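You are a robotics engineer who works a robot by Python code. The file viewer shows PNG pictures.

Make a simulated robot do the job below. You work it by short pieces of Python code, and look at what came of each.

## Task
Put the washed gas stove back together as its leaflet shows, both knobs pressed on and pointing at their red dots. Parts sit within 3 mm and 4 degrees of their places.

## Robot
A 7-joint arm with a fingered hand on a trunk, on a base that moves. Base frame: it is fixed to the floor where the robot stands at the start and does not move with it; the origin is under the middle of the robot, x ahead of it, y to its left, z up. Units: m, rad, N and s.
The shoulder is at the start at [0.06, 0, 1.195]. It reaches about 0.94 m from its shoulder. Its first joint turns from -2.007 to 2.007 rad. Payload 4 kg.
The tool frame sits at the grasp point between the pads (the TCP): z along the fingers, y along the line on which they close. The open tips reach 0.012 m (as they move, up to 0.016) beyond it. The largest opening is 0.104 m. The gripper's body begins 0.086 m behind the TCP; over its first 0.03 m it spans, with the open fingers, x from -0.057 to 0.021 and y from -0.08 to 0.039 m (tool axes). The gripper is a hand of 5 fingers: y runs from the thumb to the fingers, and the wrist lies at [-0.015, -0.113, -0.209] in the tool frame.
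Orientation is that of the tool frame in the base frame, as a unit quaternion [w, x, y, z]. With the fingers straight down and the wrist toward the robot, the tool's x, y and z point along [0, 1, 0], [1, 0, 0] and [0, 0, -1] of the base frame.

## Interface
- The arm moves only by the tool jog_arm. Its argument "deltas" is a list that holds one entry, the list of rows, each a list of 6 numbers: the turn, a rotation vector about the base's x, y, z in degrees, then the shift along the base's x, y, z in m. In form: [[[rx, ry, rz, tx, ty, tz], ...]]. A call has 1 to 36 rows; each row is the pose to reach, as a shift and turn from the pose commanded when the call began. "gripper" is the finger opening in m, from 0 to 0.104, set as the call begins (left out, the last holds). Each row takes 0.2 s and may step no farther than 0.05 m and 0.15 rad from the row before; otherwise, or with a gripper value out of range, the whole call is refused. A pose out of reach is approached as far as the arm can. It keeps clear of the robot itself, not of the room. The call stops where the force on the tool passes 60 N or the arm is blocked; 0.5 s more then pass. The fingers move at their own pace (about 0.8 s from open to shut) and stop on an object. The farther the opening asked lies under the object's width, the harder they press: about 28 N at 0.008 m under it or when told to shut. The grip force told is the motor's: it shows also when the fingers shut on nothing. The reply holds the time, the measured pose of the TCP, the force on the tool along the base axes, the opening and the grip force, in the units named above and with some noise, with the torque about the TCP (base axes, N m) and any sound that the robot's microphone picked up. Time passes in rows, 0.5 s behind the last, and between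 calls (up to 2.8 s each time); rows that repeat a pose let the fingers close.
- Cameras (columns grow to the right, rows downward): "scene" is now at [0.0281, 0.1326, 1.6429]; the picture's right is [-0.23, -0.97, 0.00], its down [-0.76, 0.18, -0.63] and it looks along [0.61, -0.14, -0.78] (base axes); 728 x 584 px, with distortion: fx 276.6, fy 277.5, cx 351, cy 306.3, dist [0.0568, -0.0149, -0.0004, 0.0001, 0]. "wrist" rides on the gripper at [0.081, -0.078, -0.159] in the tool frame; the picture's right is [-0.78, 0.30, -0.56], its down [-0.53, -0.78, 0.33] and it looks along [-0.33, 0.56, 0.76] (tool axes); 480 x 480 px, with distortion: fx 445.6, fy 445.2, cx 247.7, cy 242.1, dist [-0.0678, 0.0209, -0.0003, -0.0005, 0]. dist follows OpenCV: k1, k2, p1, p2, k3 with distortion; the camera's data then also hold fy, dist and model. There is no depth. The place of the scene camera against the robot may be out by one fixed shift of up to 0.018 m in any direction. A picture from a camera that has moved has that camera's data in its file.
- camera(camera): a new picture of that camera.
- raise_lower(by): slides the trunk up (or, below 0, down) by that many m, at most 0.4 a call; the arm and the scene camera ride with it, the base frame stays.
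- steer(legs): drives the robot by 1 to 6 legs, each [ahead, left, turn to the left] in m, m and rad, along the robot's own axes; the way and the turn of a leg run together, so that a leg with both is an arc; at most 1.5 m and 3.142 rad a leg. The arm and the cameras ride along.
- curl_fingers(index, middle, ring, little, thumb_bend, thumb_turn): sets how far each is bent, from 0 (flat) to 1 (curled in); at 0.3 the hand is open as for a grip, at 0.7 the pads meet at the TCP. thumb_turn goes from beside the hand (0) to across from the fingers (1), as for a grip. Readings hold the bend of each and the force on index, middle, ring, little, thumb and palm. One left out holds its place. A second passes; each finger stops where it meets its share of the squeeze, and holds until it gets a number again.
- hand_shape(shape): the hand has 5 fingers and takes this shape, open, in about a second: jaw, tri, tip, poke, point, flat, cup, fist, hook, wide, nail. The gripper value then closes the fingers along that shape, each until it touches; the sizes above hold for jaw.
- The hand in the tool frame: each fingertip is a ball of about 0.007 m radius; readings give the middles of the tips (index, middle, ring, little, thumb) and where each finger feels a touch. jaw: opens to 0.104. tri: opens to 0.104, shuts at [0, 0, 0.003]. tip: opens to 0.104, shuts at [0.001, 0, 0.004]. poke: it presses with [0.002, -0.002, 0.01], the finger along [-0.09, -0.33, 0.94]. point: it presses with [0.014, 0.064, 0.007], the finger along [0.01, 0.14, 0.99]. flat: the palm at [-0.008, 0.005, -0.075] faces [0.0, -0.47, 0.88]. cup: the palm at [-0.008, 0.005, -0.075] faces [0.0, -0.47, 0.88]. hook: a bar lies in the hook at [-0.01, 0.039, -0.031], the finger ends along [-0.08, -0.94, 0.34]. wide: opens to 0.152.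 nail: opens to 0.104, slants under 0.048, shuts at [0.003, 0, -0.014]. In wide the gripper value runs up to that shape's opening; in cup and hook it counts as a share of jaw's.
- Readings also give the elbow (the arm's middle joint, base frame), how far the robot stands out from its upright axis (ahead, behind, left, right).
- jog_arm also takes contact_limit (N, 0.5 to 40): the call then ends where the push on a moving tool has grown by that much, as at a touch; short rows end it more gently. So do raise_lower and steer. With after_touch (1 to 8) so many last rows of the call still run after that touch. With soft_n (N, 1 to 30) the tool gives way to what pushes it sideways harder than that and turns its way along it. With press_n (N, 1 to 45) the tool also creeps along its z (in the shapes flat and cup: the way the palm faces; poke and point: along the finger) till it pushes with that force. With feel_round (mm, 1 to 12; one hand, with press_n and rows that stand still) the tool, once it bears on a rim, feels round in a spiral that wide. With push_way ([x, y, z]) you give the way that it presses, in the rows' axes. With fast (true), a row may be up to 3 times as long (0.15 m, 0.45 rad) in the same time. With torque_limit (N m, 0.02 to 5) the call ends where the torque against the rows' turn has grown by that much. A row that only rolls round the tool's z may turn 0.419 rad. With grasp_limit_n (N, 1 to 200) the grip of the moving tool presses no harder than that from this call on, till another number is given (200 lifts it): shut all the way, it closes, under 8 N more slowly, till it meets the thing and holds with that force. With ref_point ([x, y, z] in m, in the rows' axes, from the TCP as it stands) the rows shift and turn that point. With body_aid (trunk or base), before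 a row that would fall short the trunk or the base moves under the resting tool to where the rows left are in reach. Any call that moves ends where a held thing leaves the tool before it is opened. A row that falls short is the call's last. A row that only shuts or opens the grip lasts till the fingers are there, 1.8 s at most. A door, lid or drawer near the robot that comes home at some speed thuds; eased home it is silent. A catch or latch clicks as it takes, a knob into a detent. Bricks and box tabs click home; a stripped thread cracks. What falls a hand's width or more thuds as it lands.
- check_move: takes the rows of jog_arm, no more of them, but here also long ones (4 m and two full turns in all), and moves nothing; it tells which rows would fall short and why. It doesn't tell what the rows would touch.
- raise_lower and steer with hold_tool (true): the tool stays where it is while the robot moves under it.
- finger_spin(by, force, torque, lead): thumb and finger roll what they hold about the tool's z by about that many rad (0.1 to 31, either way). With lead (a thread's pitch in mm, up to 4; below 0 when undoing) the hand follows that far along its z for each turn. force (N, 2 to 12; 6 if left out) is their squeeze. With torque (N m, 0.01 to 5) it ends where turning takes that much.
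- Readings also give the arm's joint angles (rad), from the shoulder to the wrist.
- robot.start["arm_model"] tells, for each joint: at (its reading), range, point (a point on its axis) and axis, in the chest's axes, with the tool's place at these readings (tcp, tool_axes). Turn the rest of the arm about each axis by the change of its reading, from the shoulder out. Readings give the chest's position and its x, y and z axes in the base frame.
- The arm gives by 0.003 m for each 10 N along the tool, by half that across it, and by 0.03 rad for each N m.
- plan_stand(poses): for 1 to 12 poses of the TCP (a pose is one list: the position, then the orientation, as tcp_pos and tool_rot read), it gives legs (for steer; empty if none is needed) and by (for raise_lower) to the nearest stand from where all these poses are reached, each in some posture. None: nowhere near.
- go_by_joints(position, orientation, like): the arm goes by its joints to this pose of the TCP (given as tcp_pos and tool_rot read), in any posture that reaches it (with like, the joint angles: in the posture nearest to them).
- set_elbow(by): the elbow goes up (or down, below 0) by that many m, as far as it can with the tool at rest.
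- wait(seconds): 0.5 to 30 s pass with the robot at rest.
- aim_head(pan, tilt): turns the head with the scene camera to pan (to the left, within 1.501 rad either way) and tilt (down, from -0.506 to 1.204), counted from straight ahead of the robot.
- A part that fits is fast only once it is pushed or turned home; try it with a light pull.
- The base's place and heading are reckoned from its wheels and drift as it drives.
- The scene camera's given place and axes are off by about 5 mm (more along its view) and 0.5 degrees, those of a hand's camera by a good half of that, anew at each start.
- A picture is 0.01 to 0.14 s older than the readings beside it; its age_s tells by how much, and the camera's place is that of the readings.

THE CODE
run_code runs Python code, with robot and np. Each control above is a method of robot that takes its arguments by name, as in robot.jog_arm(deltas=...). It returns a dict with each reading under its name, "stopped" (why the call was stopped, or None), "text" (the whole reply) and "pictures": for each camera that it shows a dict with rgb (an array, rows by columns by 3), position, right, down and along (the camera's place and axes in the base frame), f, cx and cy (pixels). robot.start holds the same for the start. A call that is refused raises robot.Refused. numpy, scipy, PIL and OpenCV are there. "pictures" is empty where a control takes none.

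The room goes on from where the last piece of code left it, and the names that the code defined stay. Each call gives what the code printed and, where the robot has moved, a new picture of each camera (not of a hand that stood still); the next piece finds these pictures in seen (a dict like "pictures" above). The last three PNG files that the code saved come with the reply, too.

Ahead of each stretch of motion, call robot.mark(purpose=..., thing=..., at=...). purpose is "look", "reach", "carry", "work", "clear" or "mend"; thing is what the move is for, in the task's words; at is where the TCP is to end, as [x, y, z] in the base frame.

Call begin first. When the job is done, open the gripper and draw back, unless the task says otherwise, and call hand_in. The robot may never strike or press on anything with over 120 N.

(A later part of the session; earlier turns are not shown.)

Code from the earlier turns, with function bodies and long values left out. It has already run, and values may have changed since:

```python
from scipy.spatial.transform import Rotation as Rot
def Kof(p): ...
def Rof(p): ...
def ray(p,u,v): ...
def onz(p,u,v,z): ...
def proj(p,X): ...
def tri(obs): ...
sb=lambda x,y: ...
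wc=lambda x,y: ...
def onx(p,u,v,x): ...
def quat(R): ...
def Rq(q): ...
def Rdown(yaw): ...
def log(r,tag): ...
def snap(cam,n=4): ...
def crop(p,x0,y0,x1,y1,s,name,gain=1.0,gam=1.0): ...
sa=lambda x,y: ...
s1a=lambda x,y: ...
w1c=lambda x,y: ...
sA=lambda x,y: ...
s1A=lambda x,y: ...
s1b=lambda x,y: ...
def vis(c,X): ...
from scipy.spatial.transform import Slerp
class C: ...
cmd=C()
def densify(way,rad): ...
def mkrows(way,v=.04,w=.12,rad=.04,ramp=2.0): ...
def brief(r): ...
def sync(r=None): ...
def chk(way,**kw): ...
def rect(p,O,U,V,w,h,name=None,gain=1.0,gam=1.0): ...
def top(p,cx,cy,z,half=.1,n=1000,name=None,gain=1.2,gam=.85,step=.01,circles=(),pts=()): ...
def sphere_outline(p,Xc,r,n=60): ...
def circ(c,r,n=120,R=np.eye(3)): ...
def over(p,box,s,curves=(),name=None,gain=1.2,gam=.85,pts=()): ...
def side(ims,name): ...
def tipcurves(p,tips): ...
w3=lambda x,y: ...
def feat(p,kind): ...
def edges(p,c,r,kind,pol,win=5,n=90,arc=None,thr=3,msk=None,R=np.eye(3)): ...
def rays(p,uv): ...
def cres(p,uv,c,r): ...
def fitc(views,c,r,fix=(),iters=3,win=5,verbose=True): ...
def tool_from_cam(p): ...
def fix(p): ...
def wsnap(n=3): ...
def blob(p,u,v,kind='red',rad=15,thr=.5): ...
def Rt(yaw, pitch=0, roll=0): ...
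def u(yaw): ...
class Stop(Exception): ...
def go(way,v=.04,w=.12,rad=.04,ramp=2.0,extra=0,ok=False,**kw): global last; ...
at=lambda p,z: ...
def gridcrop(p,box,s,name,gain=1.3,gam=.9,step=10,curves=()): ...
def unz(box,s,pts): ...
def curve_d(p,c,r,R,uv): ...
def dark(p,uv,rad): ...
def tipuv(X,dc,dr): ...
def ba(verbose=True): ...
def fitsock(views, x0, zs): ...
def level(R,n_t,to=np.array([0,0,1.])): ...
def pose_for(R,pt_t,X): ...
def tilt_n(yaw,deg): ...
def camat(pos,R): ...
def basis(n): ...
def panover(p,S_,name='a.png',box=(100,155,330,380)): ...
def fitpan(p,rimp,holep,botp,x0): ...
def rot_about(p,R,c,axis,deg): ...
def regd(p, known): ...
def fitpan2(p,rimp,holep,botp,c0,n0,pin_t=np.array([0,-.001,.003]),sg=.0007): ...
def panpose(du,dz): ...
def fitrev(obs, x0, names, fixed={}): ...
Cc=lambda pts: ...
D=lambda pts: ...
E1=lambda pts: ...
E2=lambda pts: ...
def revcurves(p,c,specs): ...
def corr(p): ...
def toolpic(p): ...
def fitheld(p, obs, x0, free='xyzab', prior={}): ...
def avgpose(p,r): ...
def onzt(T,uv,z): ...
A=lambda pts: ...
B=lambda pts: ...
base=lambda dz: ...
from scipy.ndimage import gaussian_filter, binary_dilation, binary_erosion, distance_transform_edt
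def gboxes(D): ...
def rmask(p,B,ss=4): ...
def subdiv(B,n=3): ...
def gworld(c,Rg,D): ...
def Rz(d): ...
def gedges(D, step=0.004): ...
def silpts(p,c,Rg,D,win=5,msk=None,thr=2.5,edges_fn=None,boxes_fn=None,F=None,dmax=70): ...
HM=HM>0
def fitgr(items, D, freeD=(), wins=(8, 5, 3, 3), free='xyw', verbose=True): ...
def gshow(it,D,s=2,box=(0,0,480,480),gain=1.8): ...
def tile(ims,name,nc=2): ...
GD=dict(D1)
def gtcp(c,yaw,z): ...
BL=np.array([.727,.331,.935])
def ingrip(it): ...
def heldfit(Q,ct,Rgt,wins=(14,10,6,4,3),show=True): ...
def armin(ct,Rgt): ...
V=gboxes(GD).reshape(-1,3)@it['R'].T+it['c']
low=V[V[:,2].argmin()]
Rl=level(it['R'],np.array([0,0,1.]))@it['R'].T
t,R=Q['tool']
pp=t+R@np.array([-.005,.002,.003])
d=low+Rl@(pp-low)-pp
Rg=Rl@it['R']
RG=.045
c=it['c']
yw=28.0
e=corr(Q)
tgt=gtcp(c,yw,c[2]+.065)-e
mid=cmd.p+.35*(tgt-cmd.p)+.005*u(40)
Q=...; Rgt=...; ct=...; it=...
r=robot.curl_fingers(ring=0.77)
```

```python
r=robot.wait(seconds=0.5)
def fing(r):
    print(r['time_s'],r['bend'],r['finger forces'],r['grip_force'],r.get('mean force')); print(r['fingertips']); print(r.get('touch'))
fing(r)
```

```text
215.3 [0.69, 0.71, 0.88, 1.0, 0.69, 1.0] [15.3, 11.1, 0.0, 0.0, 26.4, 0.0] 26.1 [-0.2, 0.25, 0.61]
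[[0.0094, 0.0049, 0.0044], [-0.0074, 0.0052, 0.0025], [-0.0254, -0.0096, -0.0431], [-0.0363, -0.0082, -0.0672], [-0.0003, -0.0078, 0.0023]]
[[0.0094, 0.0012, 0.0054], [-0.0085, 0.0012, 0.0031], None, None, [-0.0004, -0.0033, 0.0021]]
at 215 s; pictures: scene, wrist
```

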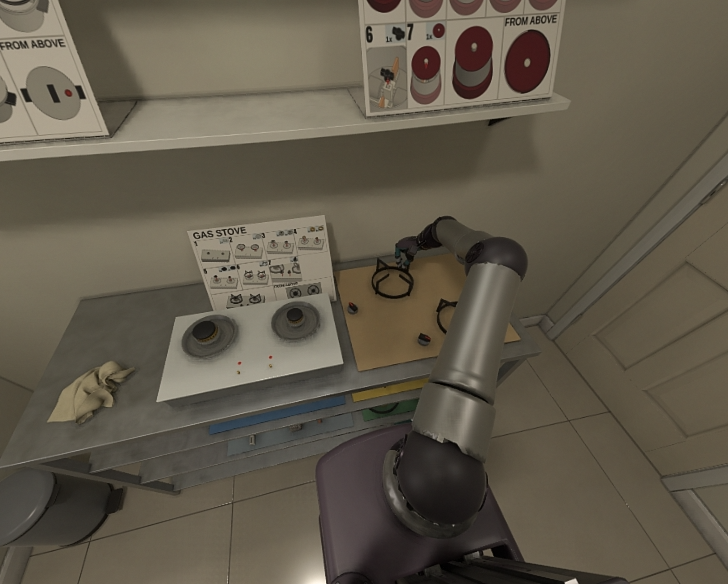

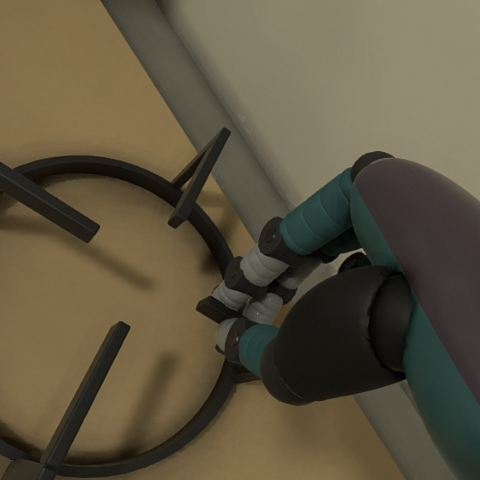

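```python
r=robot.curl_fingers(ring=0.75,little=0.75); fing(r); print(r['text'][-300:])
```

```text
216.3 [0.69, 0.71, 0.83, 0.89, 0.69, 1.0] [15.3, 11.0, 0.0, 0.0, 26.5, 0.0] 26.5 [-0.36, 0.35, 0.75]
[[0.0094, 0.0049, 0.0044], [-0.0074, 0.0052, 0.0025], [-0.0243, -0.0099, -0.0291], [-0.0345, -0.0079, -0.0503], [-0.0003, -0.0078, 0.0023]]
[[0.0089, 0.0007, 0.0047], [-0.008, 0.0009, 0.0023], None, None, [0.0002, -0.0043, 0.0016]]
0.31, 1.2859]
trunk travel left (down, up): [-0.773, 0.217]
robot x, y, heading: [0.1786, -0.1069, 0.003]
stands out: [0.779, 0.276, 0.276, 0.359]
chest position: [0.181, -0.1061, 1.1933]
chest axes: [[1.0, 0.006, -0.002], [-0.006, 1.0, 0.0005], [0.002, -0.0005, 1.0]]
head pan, tilt: [-0.229, 0.894]
at 216 s; pictures: scene, wrist
```

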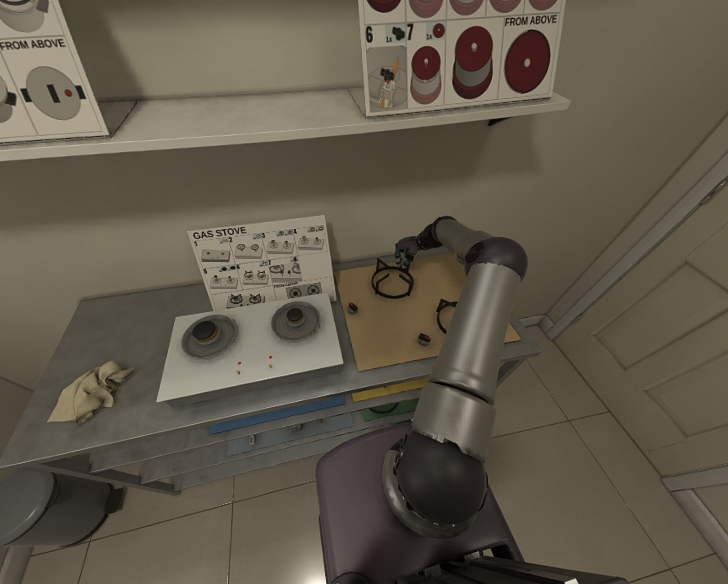

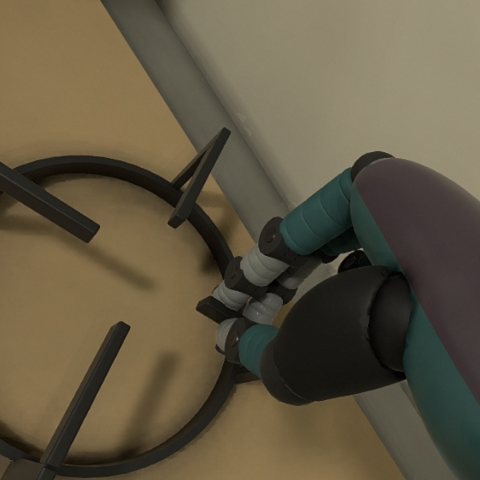

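```python
r=robot.curl_fingers(ring=0.645); fing(r)
```

```text
217.2 [0.69, 0.71, 0.74, 0.84, 0.69, 1.0] [15.4, 11.0, 0.0, 0.0, 26.5, 0.1] 26.1 [-0.46, 0.21, 0.7]
[[0.0094, 0.0049, 0.0044], [-0.0074, 0.0052, 0.0025], [-0.0256, 0.005, -0.0113], [-0.0336, -0.009, -0.04], [-0.0003, -0.0078, 0.0023]]
[[0.0083, 0.0012, 0.0055], [-0.0082, 0.0016, 0.0024], None, None, [0.0, -0.0041, 0.0023]]
at 217 s; pictures: scene, wrist
```

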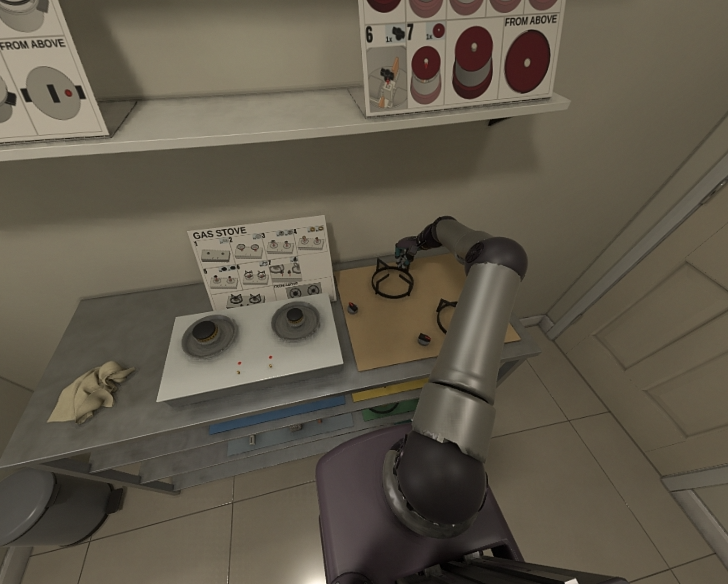

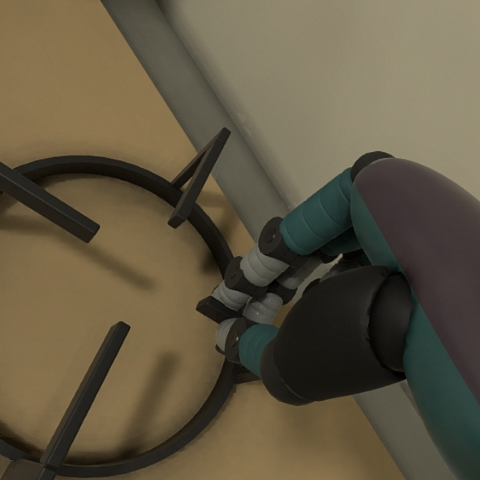

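```python
r=robot.curl_fingers(ring=0.755); fing(r)
```

```text
218.1 [0.69, 0.71, 0.75, 0.8, 0.69, 1.0] [15.3, 11.0, 0.0, 0.0, 26.5, 0.1] 26.5 [-0.47, 0.31, 0.73]
[[0.0094, 0.0049, 0.0044], [-0.0074, 0.0052, 0.0025], [-0.0254, -0.0034, -0.0093], [-0.0357, -0.0065, -0.029], [-0.0003, -0.0078, 0.0023]]
[[0.0091, 0.0014, 0.0054], [-0.0073, 0.0017, 0.0038], None, None, [0.0, -0.0035, 0.0022]]
at 218 s; pictures: scene, wrist
```

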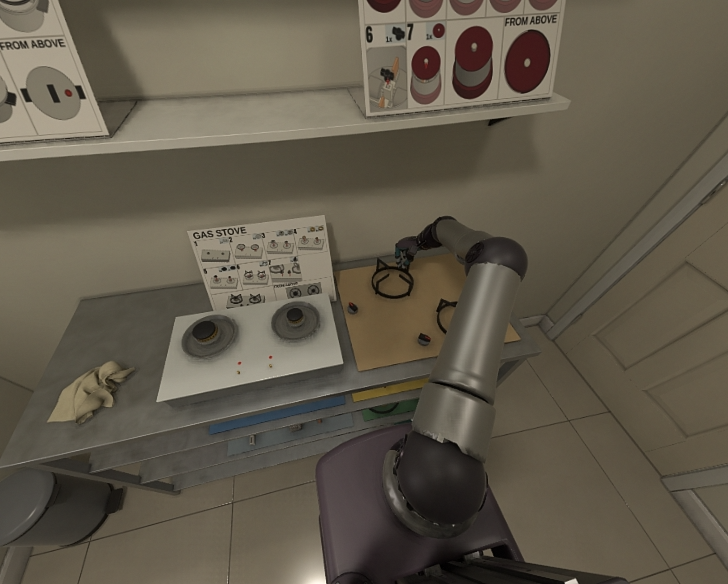

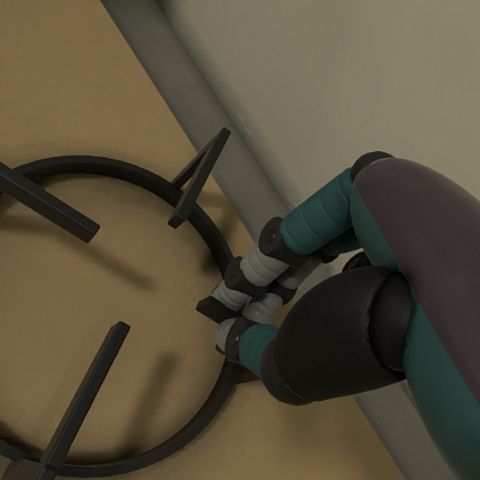

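```python
robot.mark(purpose="carry",thing="grate",at=[float(x) for x in gtcp(BL,44.2,1.001)])
r=go([(cmd.p+[0,0,.025],cmd.R)],v=.008,extra=2); fing(r)
Q=wsnap(4); it,ct,Rgt=heldfit(Q,ct,Rgt,wins=(24,16,10,6,4,3)); armin(ct,Rgt)
print('lowest',(gboxes(GD).reshape(-1,3)@it['R'].T+it['c'])[:,2].min())
```

```text
{'stopped': None, 'time_s': 219.8, 'tcp_pos': [0.9073, -0.3295, 0.9499], 'ft_force': [1.2, -0.9, -2.6], 'ft_torque': [-0.15, -0.12, 0.0], 'grip_width': 0.001, 'grip_force': 26.8, 'finger forces': [12.9, 13.0, 3.2, 0.1, 25.0, 0.1], 'joint angles': [0.656, 1.251, 0.464, 0.82, 0.173, 0.766, -1.171]}
   mean force [-0.23, -0.06, -3.5]
   touch [[0.008, 0.0008, 0.0036], [-0.0079, 0.002, 0.0032], [-0.0289, -0.0023, -0.0033], None, [0.0001, -0.004, 0.0027]]
   joints allow a turn about the tool's z of [2.269, -0.349]
219.8 [0.7, 0.7, 0.75, 0.76, 0.69, 1.0] [12.9, 13.0, 3.2, 0.1, 25.0, 0.1] 26.8 [-0.23, -0.06, -3.5]
[[0.0094, 0.0049, 0.0044], [-0.0081, 0.0053, 0.0031], [-0.0263, -0.0042, -0.0092], [-0.0373, -0.0033, -0.0219], [-0.0003, -0.0078, 0.0023]]
[[0.008, 0.0008, 0.0036], [-0.0079, 0.002, 0.0032], [-0.0289, -0.0023, -0.0033], None, [0.0001, -0.004, 0.0027]]
W78 tcp [ 0.9069 -0.3305  0.9515] err mm [0.2 0.6 0.6] deg [ 0.07 -0.31  0.07]
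rms 0.63 mad 0.2 {}
188 [ 0.8829 -0.2983  0.8824] [-4.09  2.51 30.12]
in tool [ 0.0398 -0.0062  0.069 ] [176.01  -2.81  88.15]
[array([ 0.0183, -0.0022,  0.0008]), array([-0.0017, -0.0015, -0.0006])]
[array([ 0.0175, -0.0027,  0.011 ]), array([-0.0024, -0.002 ,  0.0096])]
lowest 0.8757609122141937
at 220 s; pictures: scene, wrist, a.png
```

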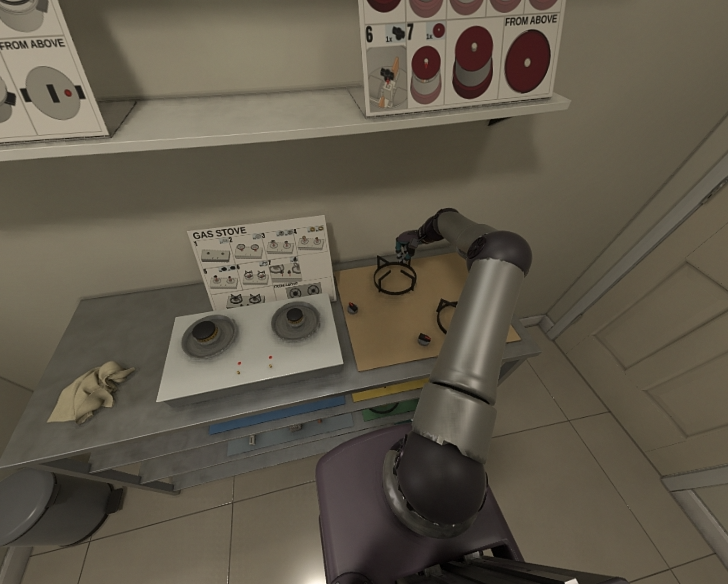

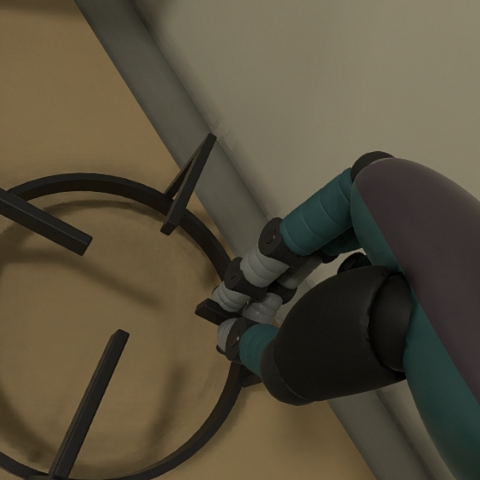

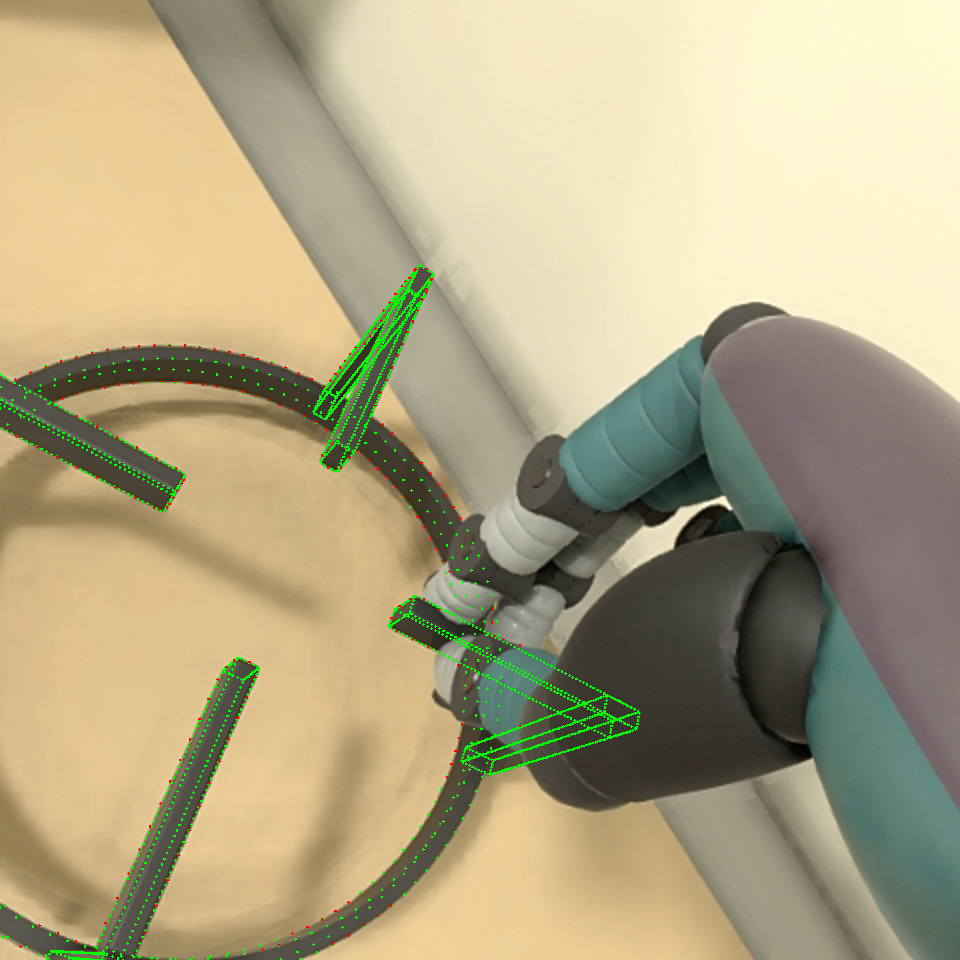

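```python
r=robot.wait(seconds=2); fing(r)
Q=wsnap(4); it,ct,Rgt=heldfit(Q,ct,Rgt,wins=(10,6,4,3),show=False); armin(ct,Rgt)
```

```text
221.8 [0.7, 0.7, 0.75, 0.76, 0.69, 1.0] [12.7, 13.7, 3.0, 0.0, 25.2, 0.0] 27.1 [-0.13, -0.02, -3.61]
[[0.0099, 0.0045, 0.0038], [-0.0081, 0.0053, 0.0031], [-0.0259, -0.0026, -0.0085], [-0.0381, -0.0019, -0.0217], [-0.0015, -0.0073, 0.0028]]
[[0.0083, 0.0012, 0.004], [-0.0079, 0.002, 0.0035], [-0.0278, 0.0, -0.0035], None, [0.0003, -0.0038, 0.0022]]
W79 tcp [ 0.9069 -0.3305  0.9516] err mm [0.3 0.6 0.7] deg [ 0.09 -0.34  0.06]
rms 0.52 mad 0.19 {}
181 [ 0.8813 -0.3011  0.8818] [-5.04  3.6  32.42]
in tool [ 0.0382 -0.009   0.0696] [175.07  -3.93  85.84]
[array([ 0.018 , -0.0029,  0.0011]), array([-0.0018, -0.0013, -0.0006])]
[array([ 0.0171, -0.0035,  0.0113]), array([-0.0027, -0.0019,  0.0096])]
at 222 s; pictures: scene, wrist
```

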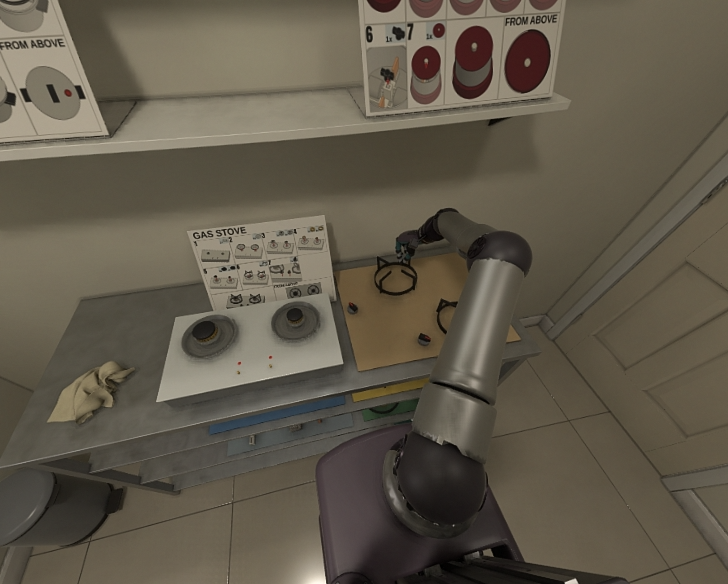

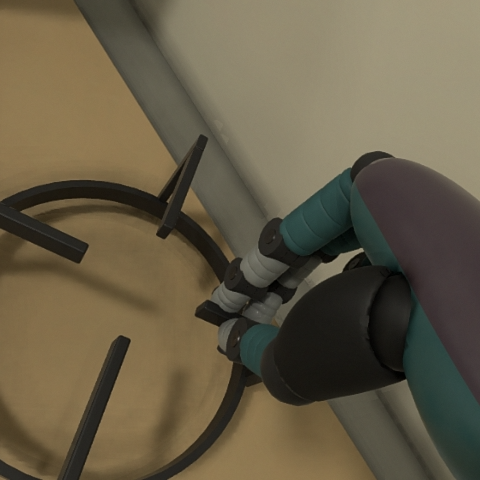

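```python
r=robot.wait(seconds=2); fing(r)
Q=wsnap(4); it,ct,Rgt=heldfit(Q,ct,Rgt,wins=(10,6,4,3),show=False); armin(ct,Rgt)
```

```text
223.8 [0.7, 0.7, 0.75, 0.76, 0.69, 1.0] [12.6, 13.8, 2.8, 0.0, 25.1, 0.0] 27.2 [0.11, 0.01, -3.54]
[[0.0099, 0.0045, 0.0038], [-0.0081, 0.0053, 0.0031], [-0.0259, -0.0026, -0.0085], [-0.0381, -0.0019, -0.0217], [-0.0015, -0.0073, 0.0028]]
[[0.009, 0.0016, 0.004], [-0.0075, 0.0027, 0.0027], [-0.0288, -0.0012, -0.0029], None, [0.0, -0.0041, 0.0031]]
W80 tcp [ 0.9069 -0.3305  0.9516] err mm [0.3 0.6 0.7] deg [ 0.09 -0.34  0.06]
rms 0.52 mad 0.21 {}
180 [ 0.8813 -0.3011  0.8818] [-5.04  3.59 32.42]
in tool [ 0.0382 -0.009   0.0696] [175.07  -3.93  85.84]
[array([ 0.018 , -0.0029,  0.0011]), array([-0.0018, -0.0013, -0.0006])]
[array([ 0.0171, -0.0035,  0.0113]), array([-0.0027, -0.0019,  0.0096])]
at 224 s; pictures: scene, wrist
```

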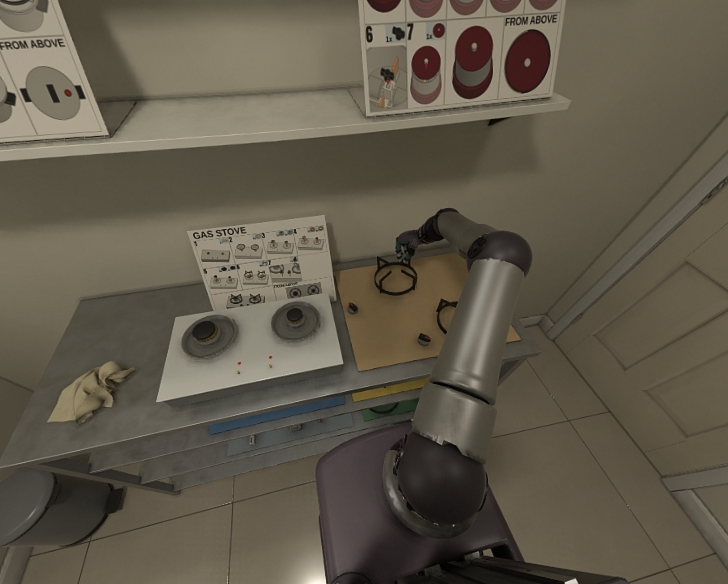

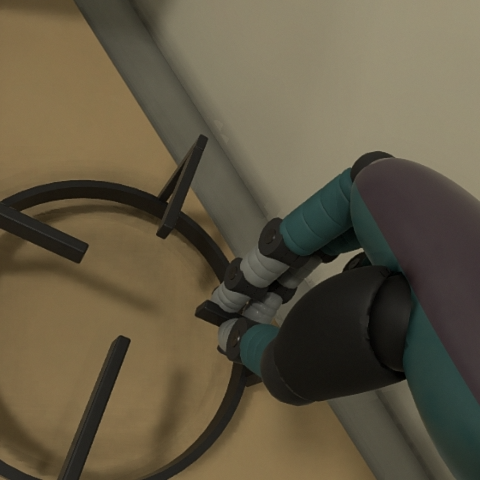

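```python
def gp(c,yaw=44.2,frac=1.0):
    R=Rz(yaw)@Rgt.T; return (np.array(c,float)-R@ct,R)
R_end=gp(BL)[1]
def rmix(R0_,R1_,f): return Slerp([0,1],Rot.from_matrix([R0_,R1_]))(f).as_matrix()
def gpr(c,R): return (np.array(c,float)-R@ct,R)
w=[gpr([.872,-.295,.94],rmix(cmd.R,R_end,.1)),gpr([.785,-.185,1.014],rmix(cmd.R,R_end,.45)),gpr([.735,.08,1.016],rmix(cmd.R,R_end,.9)),gpr([.727,.331,1.014],R_end),gpr([.727,.331,.985],R_end)]
chk(w,v=.028,ramp=3)
robot.mark(purpose="carry",thing="grate",at=[float(x) for x in gp(BL)[0]])
r=go(w,v=.028,w=.06,rad=.04,ramp=4,extra=1); fing(r)
Q=wsnap(4); it,ct,Rgt=heldfit(Q,ct,Rgt,wins=(14,10,6,4,3)); armin(ct,Rgt)
```

```text
30 every row is in reach
fingertips at the last pose, as now bent (base frame): [[0.757, 0.311, 1.047], [0.768, 0.299, 1.047], [0.773, 0.278, 1.057], [0.782, 0.268, 1.068], [0.753, 0.295, 1.048]]
{'stopped': None, 'time_s': 231.2, 'tcp_pos': [0.7574, 0.3003, 1.0502], 'ft_force': [-0.5, 0.3, -3.9], 'ft_torque': [-0.07, -0.13, 0.02], 'grip_width': 0.0009, 'grip_force': 27.3, 'finger forces': [12.3, 13.1, 3.8, 0.1, 25.0, 0.2], 'joint angles': [-0.483, 0.768, 0.162, 1.4, 0.145, 0.281, -0.218]}
   touch [[0.0081, 0.0015, 0.0038], [-0.0081, 0.0017, 0.0028], [-0.0292, 0.0001, -0.0028], None, [-0.0001, -0.0037, 0.003]]
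   joints allow a turn about the tool's z of [2.094, -1.745]
231.2 [0.7, 0.7, 0.75, 0.76, 0.69, 1.0] [12.3, 13.1, 3.8, 0.1, 25.0, 0.2] 27.3 None
[[0.0099, 0.0045, 0.0038], [-0.0074, 0.006, 0.0048], [-0.0265, -0.0027, -0.0088], [-0.0381, -0.0019, -0.0217], [-0.0015, -0.0073, 0.0028]]
[[0.0081, 0.0015, 0.0038], [-0.0081, 0.0017, 0.0028], [-0.0292, 0.0001, -0.0028], None, [-0.0001, -0.0037, 0.003]]
W81 tcp [0.7583 0.2996 1.0511] err mm [-0.8 -0.4 -0.2] deg [-0.08 -0.07 -0.33]
rms 0.74 mad 0.19 {}
168 [0.726  0.3288 0.9838] [-0.72  0.63 45.2 ]
in tool [ 0.0369 -0.0106  0.0703] [174.54  -4.66  84.56]
[array([ 0.0177, -0.0032,  0.0016]), array([-0.0021, -0.0011, -0.0002])]
[array([ 0.0166, -0.0039,  0.0118]), array([-0.0032, -0.0019,  0.0099])]
at 231 s; pictures: scene, wrist, a.png
```

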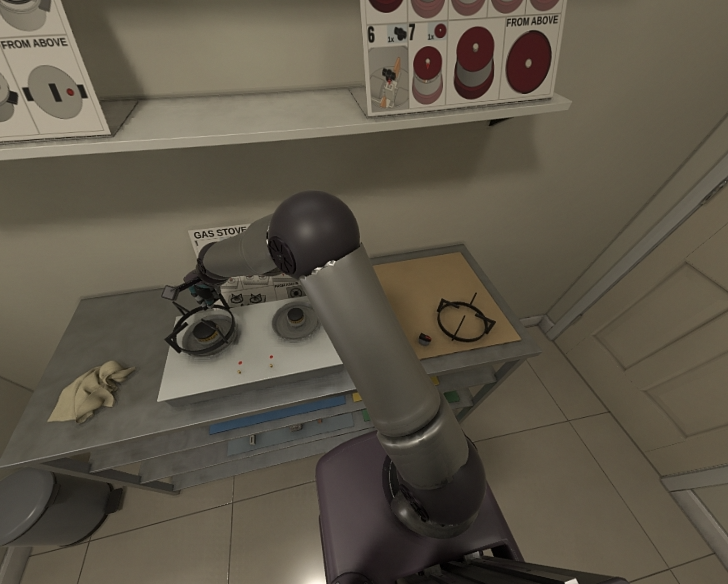

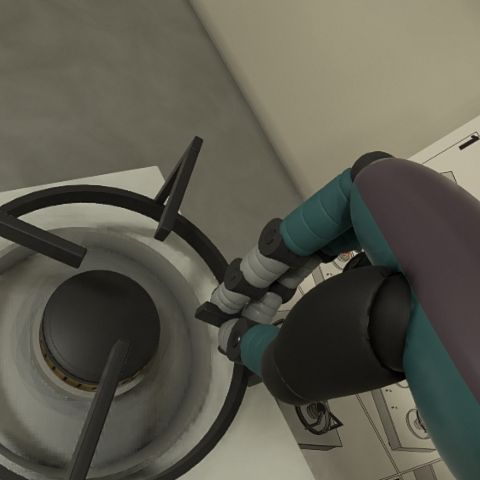

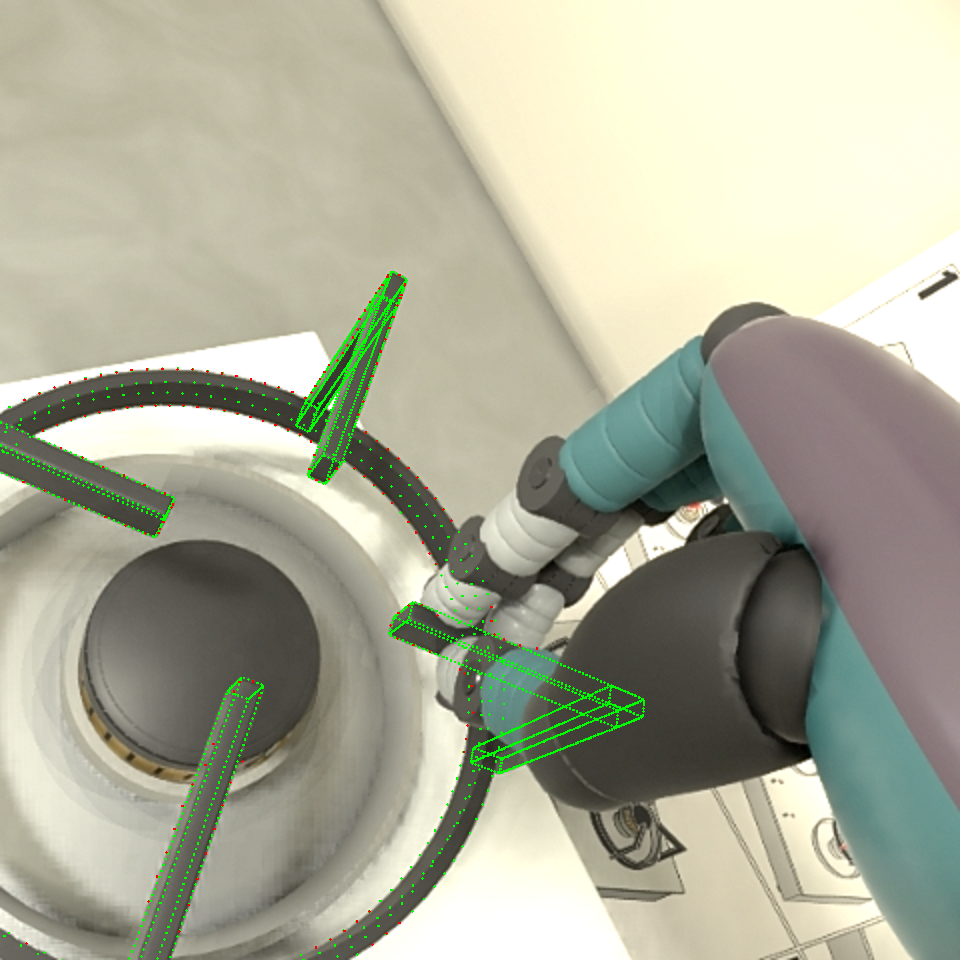

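```python
def panfit(Q,it,c0,free_z=True,show='a.png',wins=(6,3,2.5)):
    M=binary_dilation(rmask(Q,gworld(it['c'],it['R'],GD))>.1,iterations=4)|HM if it is not None else HM
    c=np.array([c0[0],c0[1],.9505])
    for win in wins:
        e=edges(Q,c,.0744,'g',1,win=win,n=180,thr=1.2,msk=M)
        d=fitrev([(Q,'r','z',e)],dict(x=c[0],y=c[1],z=c[2],r=.0744),None,fixed=dict(r=.0744) if free_z else dict(r=.0744,z=.9505)); c=np.array([d['x'],d['y'],d['z']])
    print(len(e))
    if show: over(Q,(0,180,260,480),4,[proj(Q,circ(c,.0744,120)),e],show,1.6,1.0)
    return c
cp=panfit(Q,it,BL)
print(it['c'],cp)
```

```text
{'x': 0.7285, 'y': 0.3296, 'z': 0.9513, 'r': 0.0744} rms 1.96
{'x': 0.7282, 'y': 0.3294, 'z': 0.9519, 'r': 0.0744} rms 0.92
{'x': 0.7277, 'y': 0.3291, 'z': 0.9526, 'r': 0.0744} rms 0.72
72
[0.726  0.3288 0.9838] [0.7277 0.3291 0.9526]
at 231 s; pictures: a.png
```

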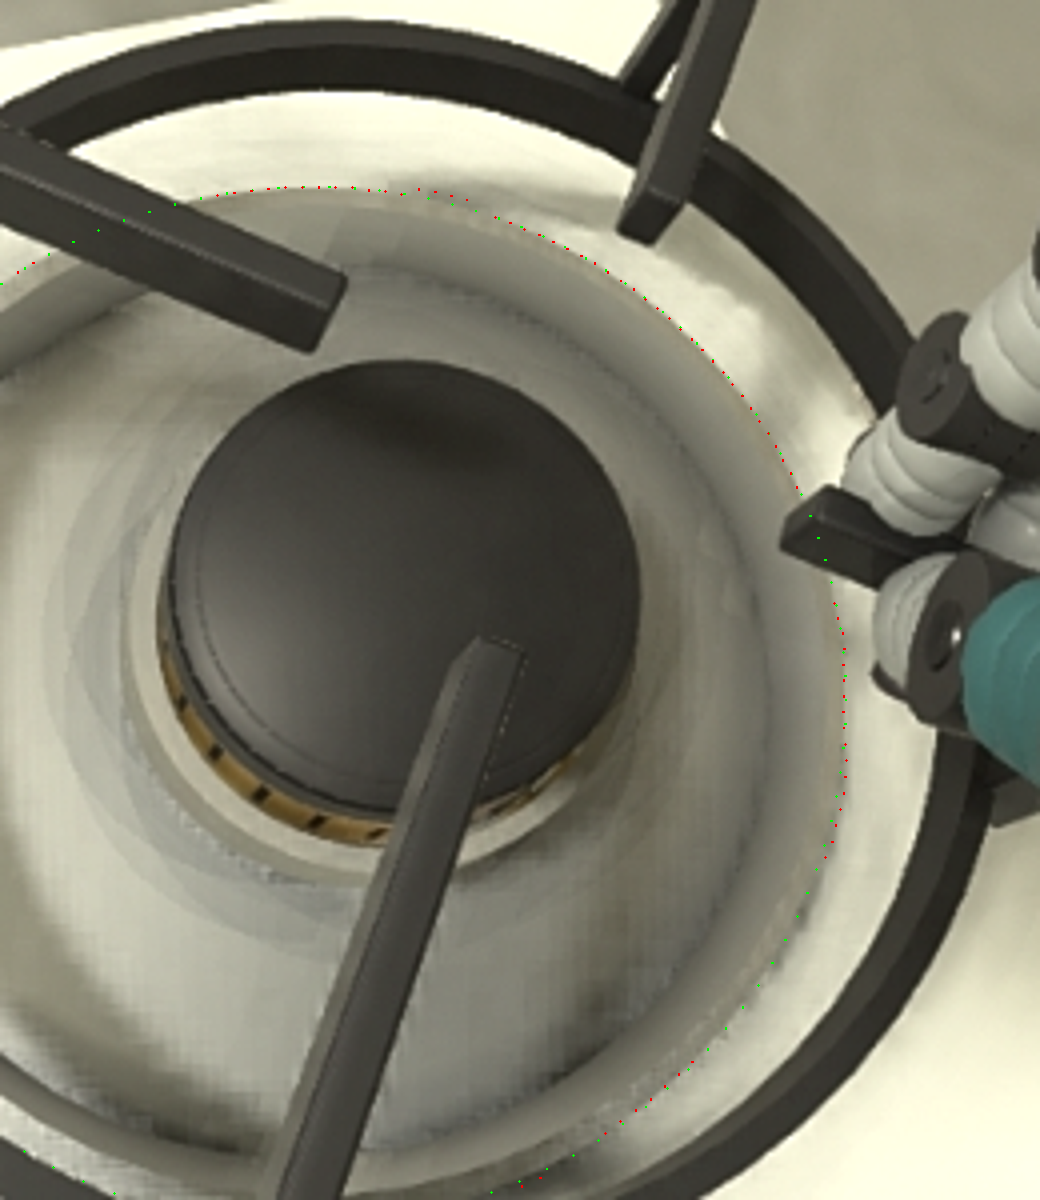

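```python
def relgo(Q,c,yaw=44.2):
    # commanded pose that puts the held grate at c, from this picture's pose error
    t,R=Q['tool']; p1,R1=gp(c,yaw); dR=R1@R.T
    return (cmd.p+(p1-t),dR@cmd.R)
tg=relgo(Q,[.728,.3293,.9565]); print(tg[0]-cmd.p)
r=go([tg],v=.01,w=.03,extra=1,contact_limit=3); fing(r)
Q=wsnap(5); it,ct,Rgt=heldfit(Q,ct,Rgt,wins=(6,4,3),show=False)
over(Q,(0,160,270,480),4,[proj(Q,circ([.728,.3293,.952],.0744,120)),proj(Q,circ(it['c'],GD['ri'],120,it['R']))],'a.png',1.8,1.0)
```

```text
[ 0.0015 -0.0012 -0.0279]
{'stopped': None, 'time_s': 233.0, 'tcp_pos': [0.7601, 0.2982, 1.0231], 'ft_force': [-0.6, -0.2, -3.7], 'ft_torque': [-0.11, -0.12, -0.02], 'grip_width': 0.0009, 'grip_force': 26.7, 'finger forces': [12.4, 13.1, 3.8, 0.0, 25.0, 0.1], 'joint angles': [-0.463, 0.819, 0.185, 1.414, 0.152, 0.206, -0.23]}
   touch [[0.0073, 0.0005, 0.0035], [-0.0083, 0.0019, 0.0031], [-0.0288, -0.0004, -0.0023], None, [0.0003, -0.0046, 0.0033]]
   joints allow a turn about the tool's z of [2.094, -1.745]
233.0 [0.7, 0.7, 0.75, 0.76, 0.69, 1.0] [12.4, 13.1, 3.8, 0.0, 25.0, 0.1] 26.7 None
[[0.0086, 0.004, 0.0045], [-0.0074, 0.006, 0.0048], [-0.0265, -0.0027, -0.0088], [-0.0381, -0.0019, -0.0217], [-0.0015, -0.0073, 0.0028]]
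[[0.0073, 0.0005, 0.0035], [-0.0083, 0.0019, 0.0031], [-0.0288, -0.0004, -0.0023], None, [0.0003, -0.0046, 0.0033]]
W82 tcp [0.7624 0.2998 1.0225] err mm [ 1.7  0.9 -1. ] deg [ 0.11 -0.2  -0.18]
rms 0.74 mad 0.19 {}
168 [0.7304 0.3306 0.9558] [ 0.01 -0.04 44.42]
in tool [ 0.0369 -0.0109  0.0702] [174.52  -4.85  84.5 ]
at 233 s; pictures: scene, wrist, a.png
```

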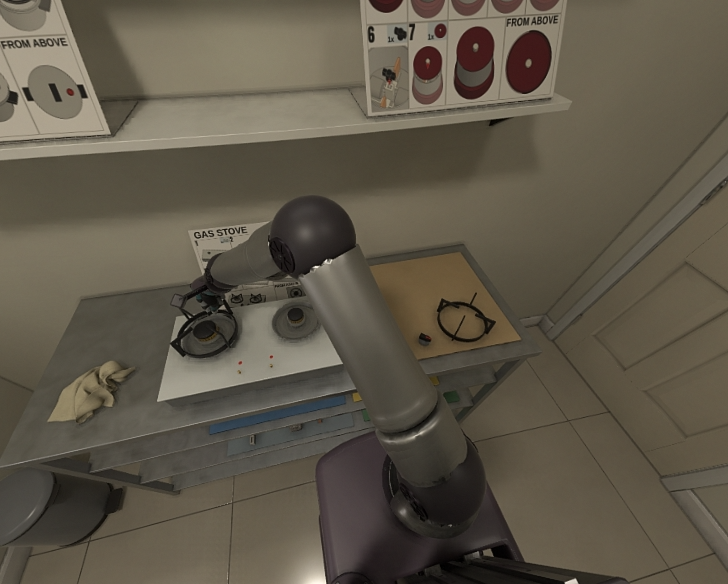

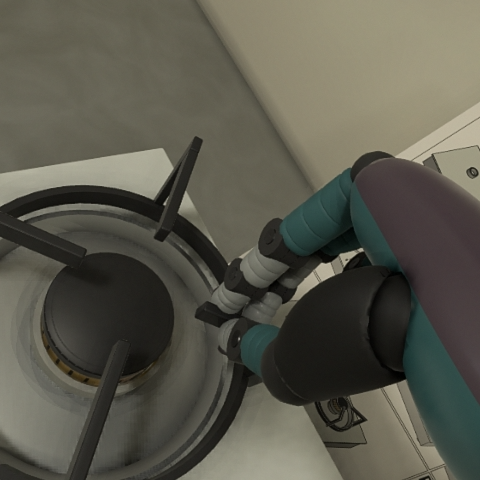

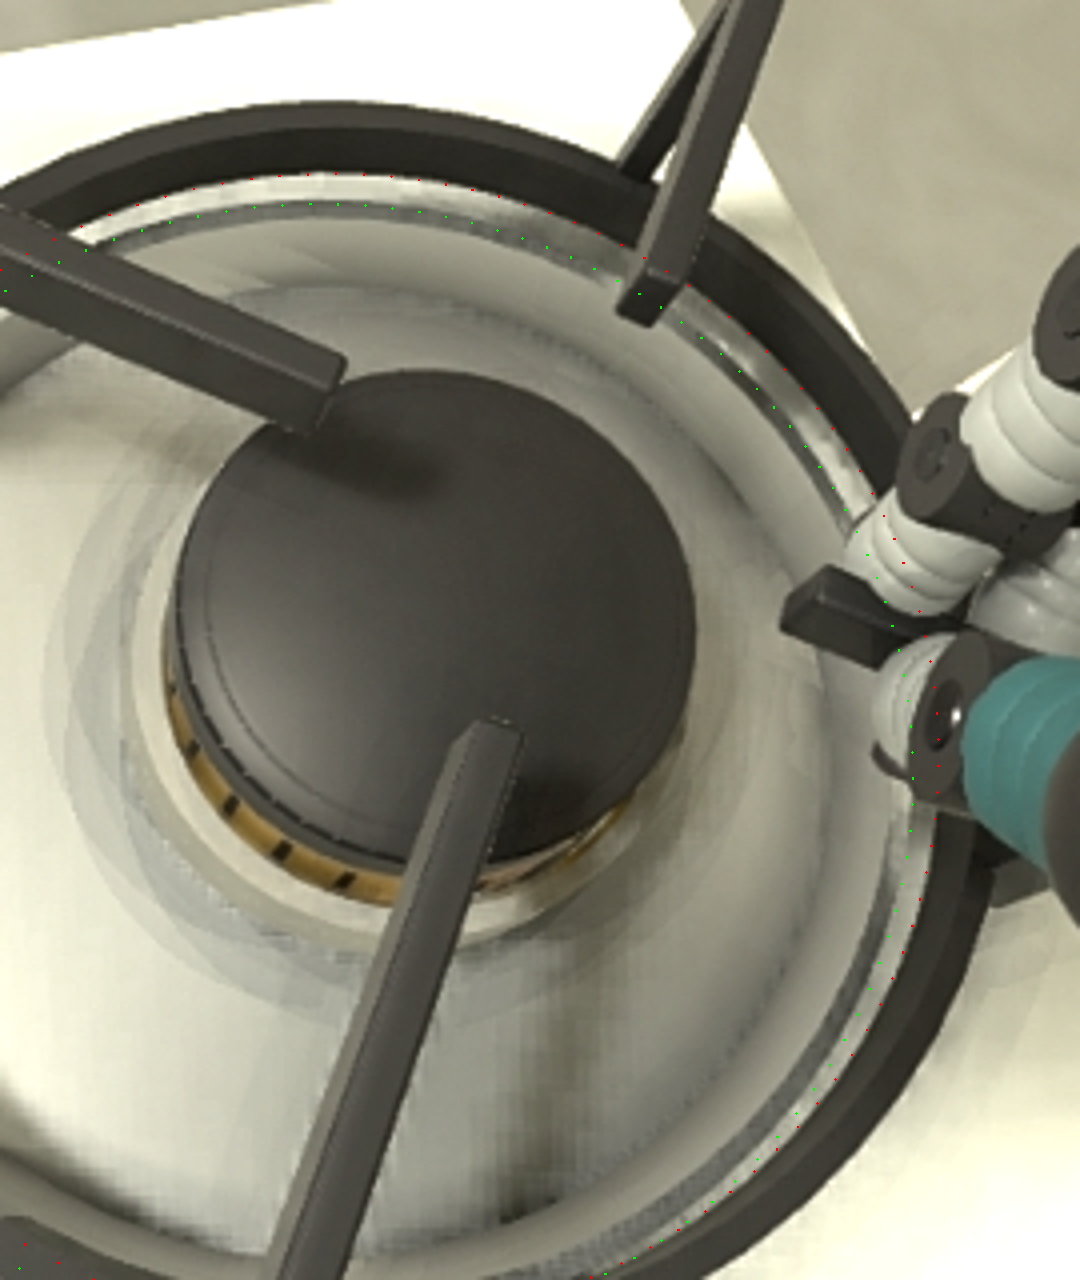

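```python
def panfit2(Q,it,c0,r0=.0744,show='a.png',fixed=None,wins=(4,2.5,2),arc=None,thr=2.5):
    M=binary_dilation(rmask(Q,gworld(it['c'],it['R'],GD))>.1,iterations=2)|HM
    d=dict(x=c0[0],y=c0[1],z=c0[2],r=r0)
    for win in wins:
        e=edges(Q,[d['x'],d['y'],d['z']],d['r'],'g',1,win=win,n=240,thr=thr,msk=M,arc=arc)
        d=fitrev([(Q,'r','z',e)],d,None,fixed=fixed or dict(r=r0))
    c=np.array([d['x'],d['y'],d['z']]); print(len(e))
    if show: over(Q,(0,160,270,480),4,[proj(Q,circ(c,d['r'],120)),e],show,1.6,1.0)
    return c,e
cp,e=panfit2(Q,it,[.728,.3293,.952])
for z in (.949,.9505,.952):
    fitrev([(Q,'r','z',e)],dict(x=cp[0],y=cp[1],z=z,r=.0744),None,fixed=dict(z=z))
print(it['c']-cp)
a=np.degrees([np.arctan2(*(onz(Q,*q,cp[2])-cp)[[1,0]]) for q in e]); print(np.sort(a).round())
```

```text
{'x': 0.7303, 'y': 0.3317, 'z': 0.9487, 'r': 0.0744} rms 0.84
{'x': 0.7305, 'y': 0.3319, 'z': 0.9482, 'r': 0.0744} rms 0.72
{'x': 0.7308, 'y': 0.332, 'z': 0.9479, 'r': 0.0744} rms 0.57
74
{'x': 0.7304, 'y': 0.3318, 'r': 0.074, 'z': 0.949} rms 0.57
{'x': 0.7299, 'y': 0.3316, 'r': 0.0736, 'z': 0.9505} rms 0.57
{'x': 0.7293, 'y': 0.3313, 'r': 0.0731, 'z': 0.952} rms 0.57
[-0.0003 -0.0014  0.0079]
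[-99. -51. -50. -48. -47. -45. -44. -42. -41. -39. -38. -35. -27. -26.  -9.  -8.  -6.  -5.  -3.  -2.  -0.   1.   3.   4.   6.   7.   9.  10.  12.
  13.  15.  16.  18.  19.  21.  22.  24.  25.  27.  28.  30.  47.  53.  54.  56.  57.  59.  60.  62.  63.  65.  66.  68.  69.  71.  72.  74.  75.
  77.  78.  80.  81.  83.  84.  86.  87.  89.  90.  92.  93.  95.  96.  98.  99.]
at 233 s; pictures: a.png
```

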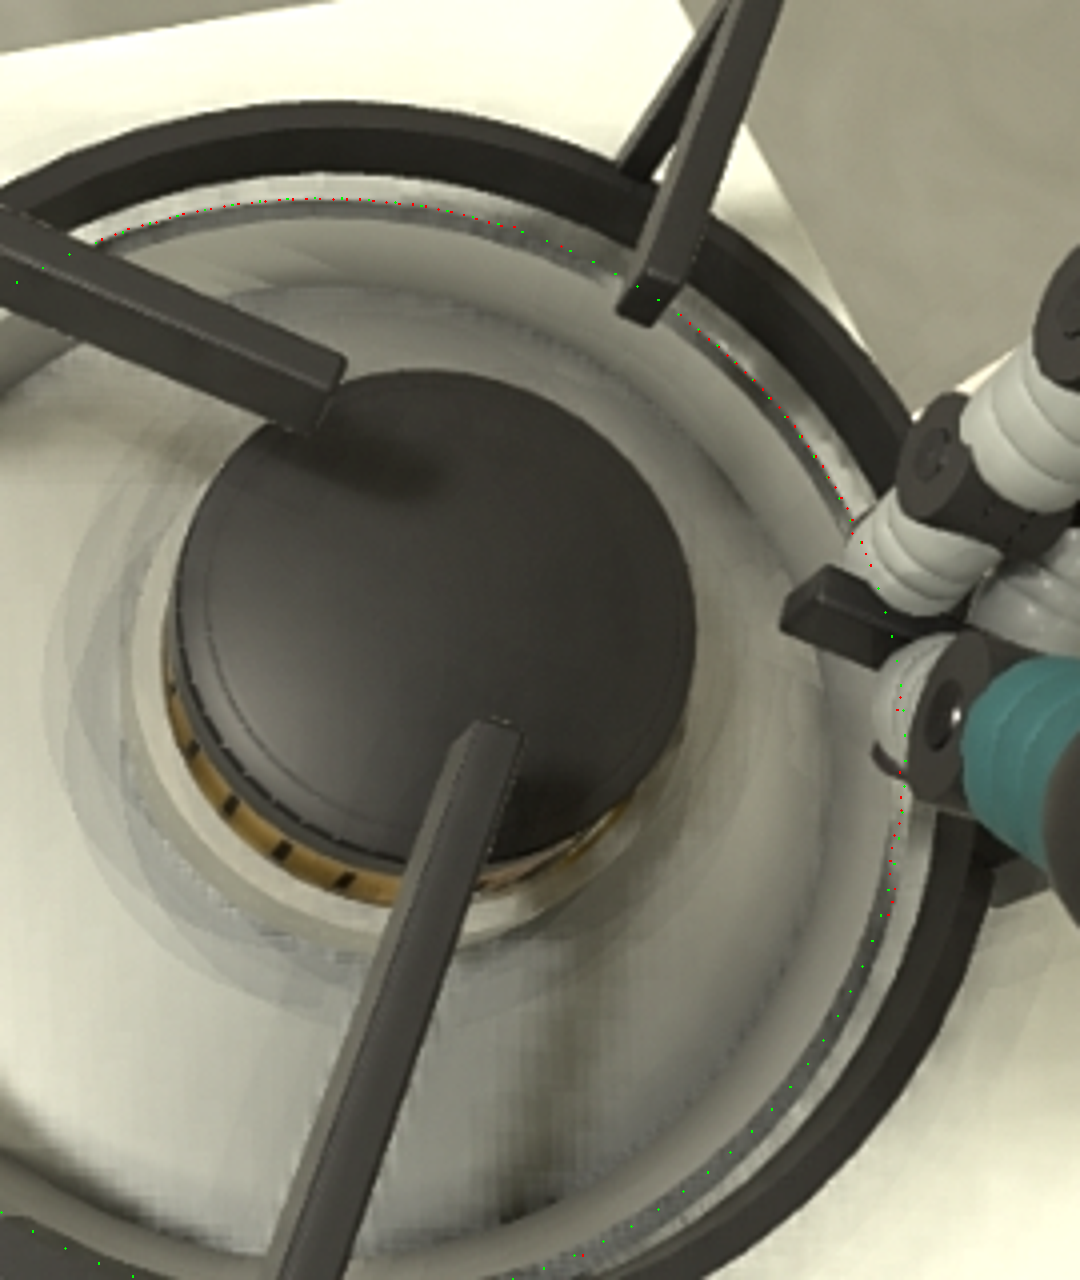

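```python
HM2=HM.copy(); HM2[255:365,208:260]=True
def panfit3(Q,it,c0,r0=.0744,show='a.png',fixed=None,wins=(3,2.5,2),arc=None,thr=2.5):
    M=(rmask(Q,gworld(it['c'],it['R'],GD))>.3)|HM2
    d=dict(x=c0[0],y=c0[1],z=c0[2],r=r0)
    for win in wins:
        e=edges(Q,[d['x'],d['y'],d['z']],d['r'],'g',1,win=win,n=240,thr=thr,msk=M,arc=arc)
        d=fitrev([(Q,'r','z',e)],d,None,fixed=fixed or dict(r=r0))
    c=np.array([d['x'],d['y'],d['z']]); print(len(e))
    if show: over(Q,(0,160,270,480),4,[proj(Q,circ(c,d['r'],120)),e],show,1.6,1.0)
    return c,e
cp,e=panfit3(Q,it,[.7285,.3298,.951])
for z in (.949,.9505,.952):
    fitrev([(Q,'r','z',e)],dict(x=cp[0],y=cp[1],z=z,r=.0744),None,fixed=dict(z=z))
print(it['c']-cp)
```

```text
{'x': 0.729, 'y': 0.3305, 'z': 0.9511, 'r': 0.0744} rms 0.52
{'x': 0.7291, 'y': 0.3306, 'z': 0.951, 'r': 0.0744} rms 0.37
{'x': 0.7291, 'y': 0.3305, 'z': 0.951, 'r': 0.0744} rms 0.25
70
{'x': 0.7298, 'y': 0.3309, 'r': 0.075, 'z': 0.949} rms 0.25
{'x': 0.7293, 'y': 0.3306, 'r': 0.0746, 'z': 0.9505} rms 0.25
{'x': 0.7287, 'y': 0.3304, 'r': 0.0741, 'z': 0.952} rms 0.25
[0.0014 0.0001 0.0048]
at 233 s; pictures: a.png
```

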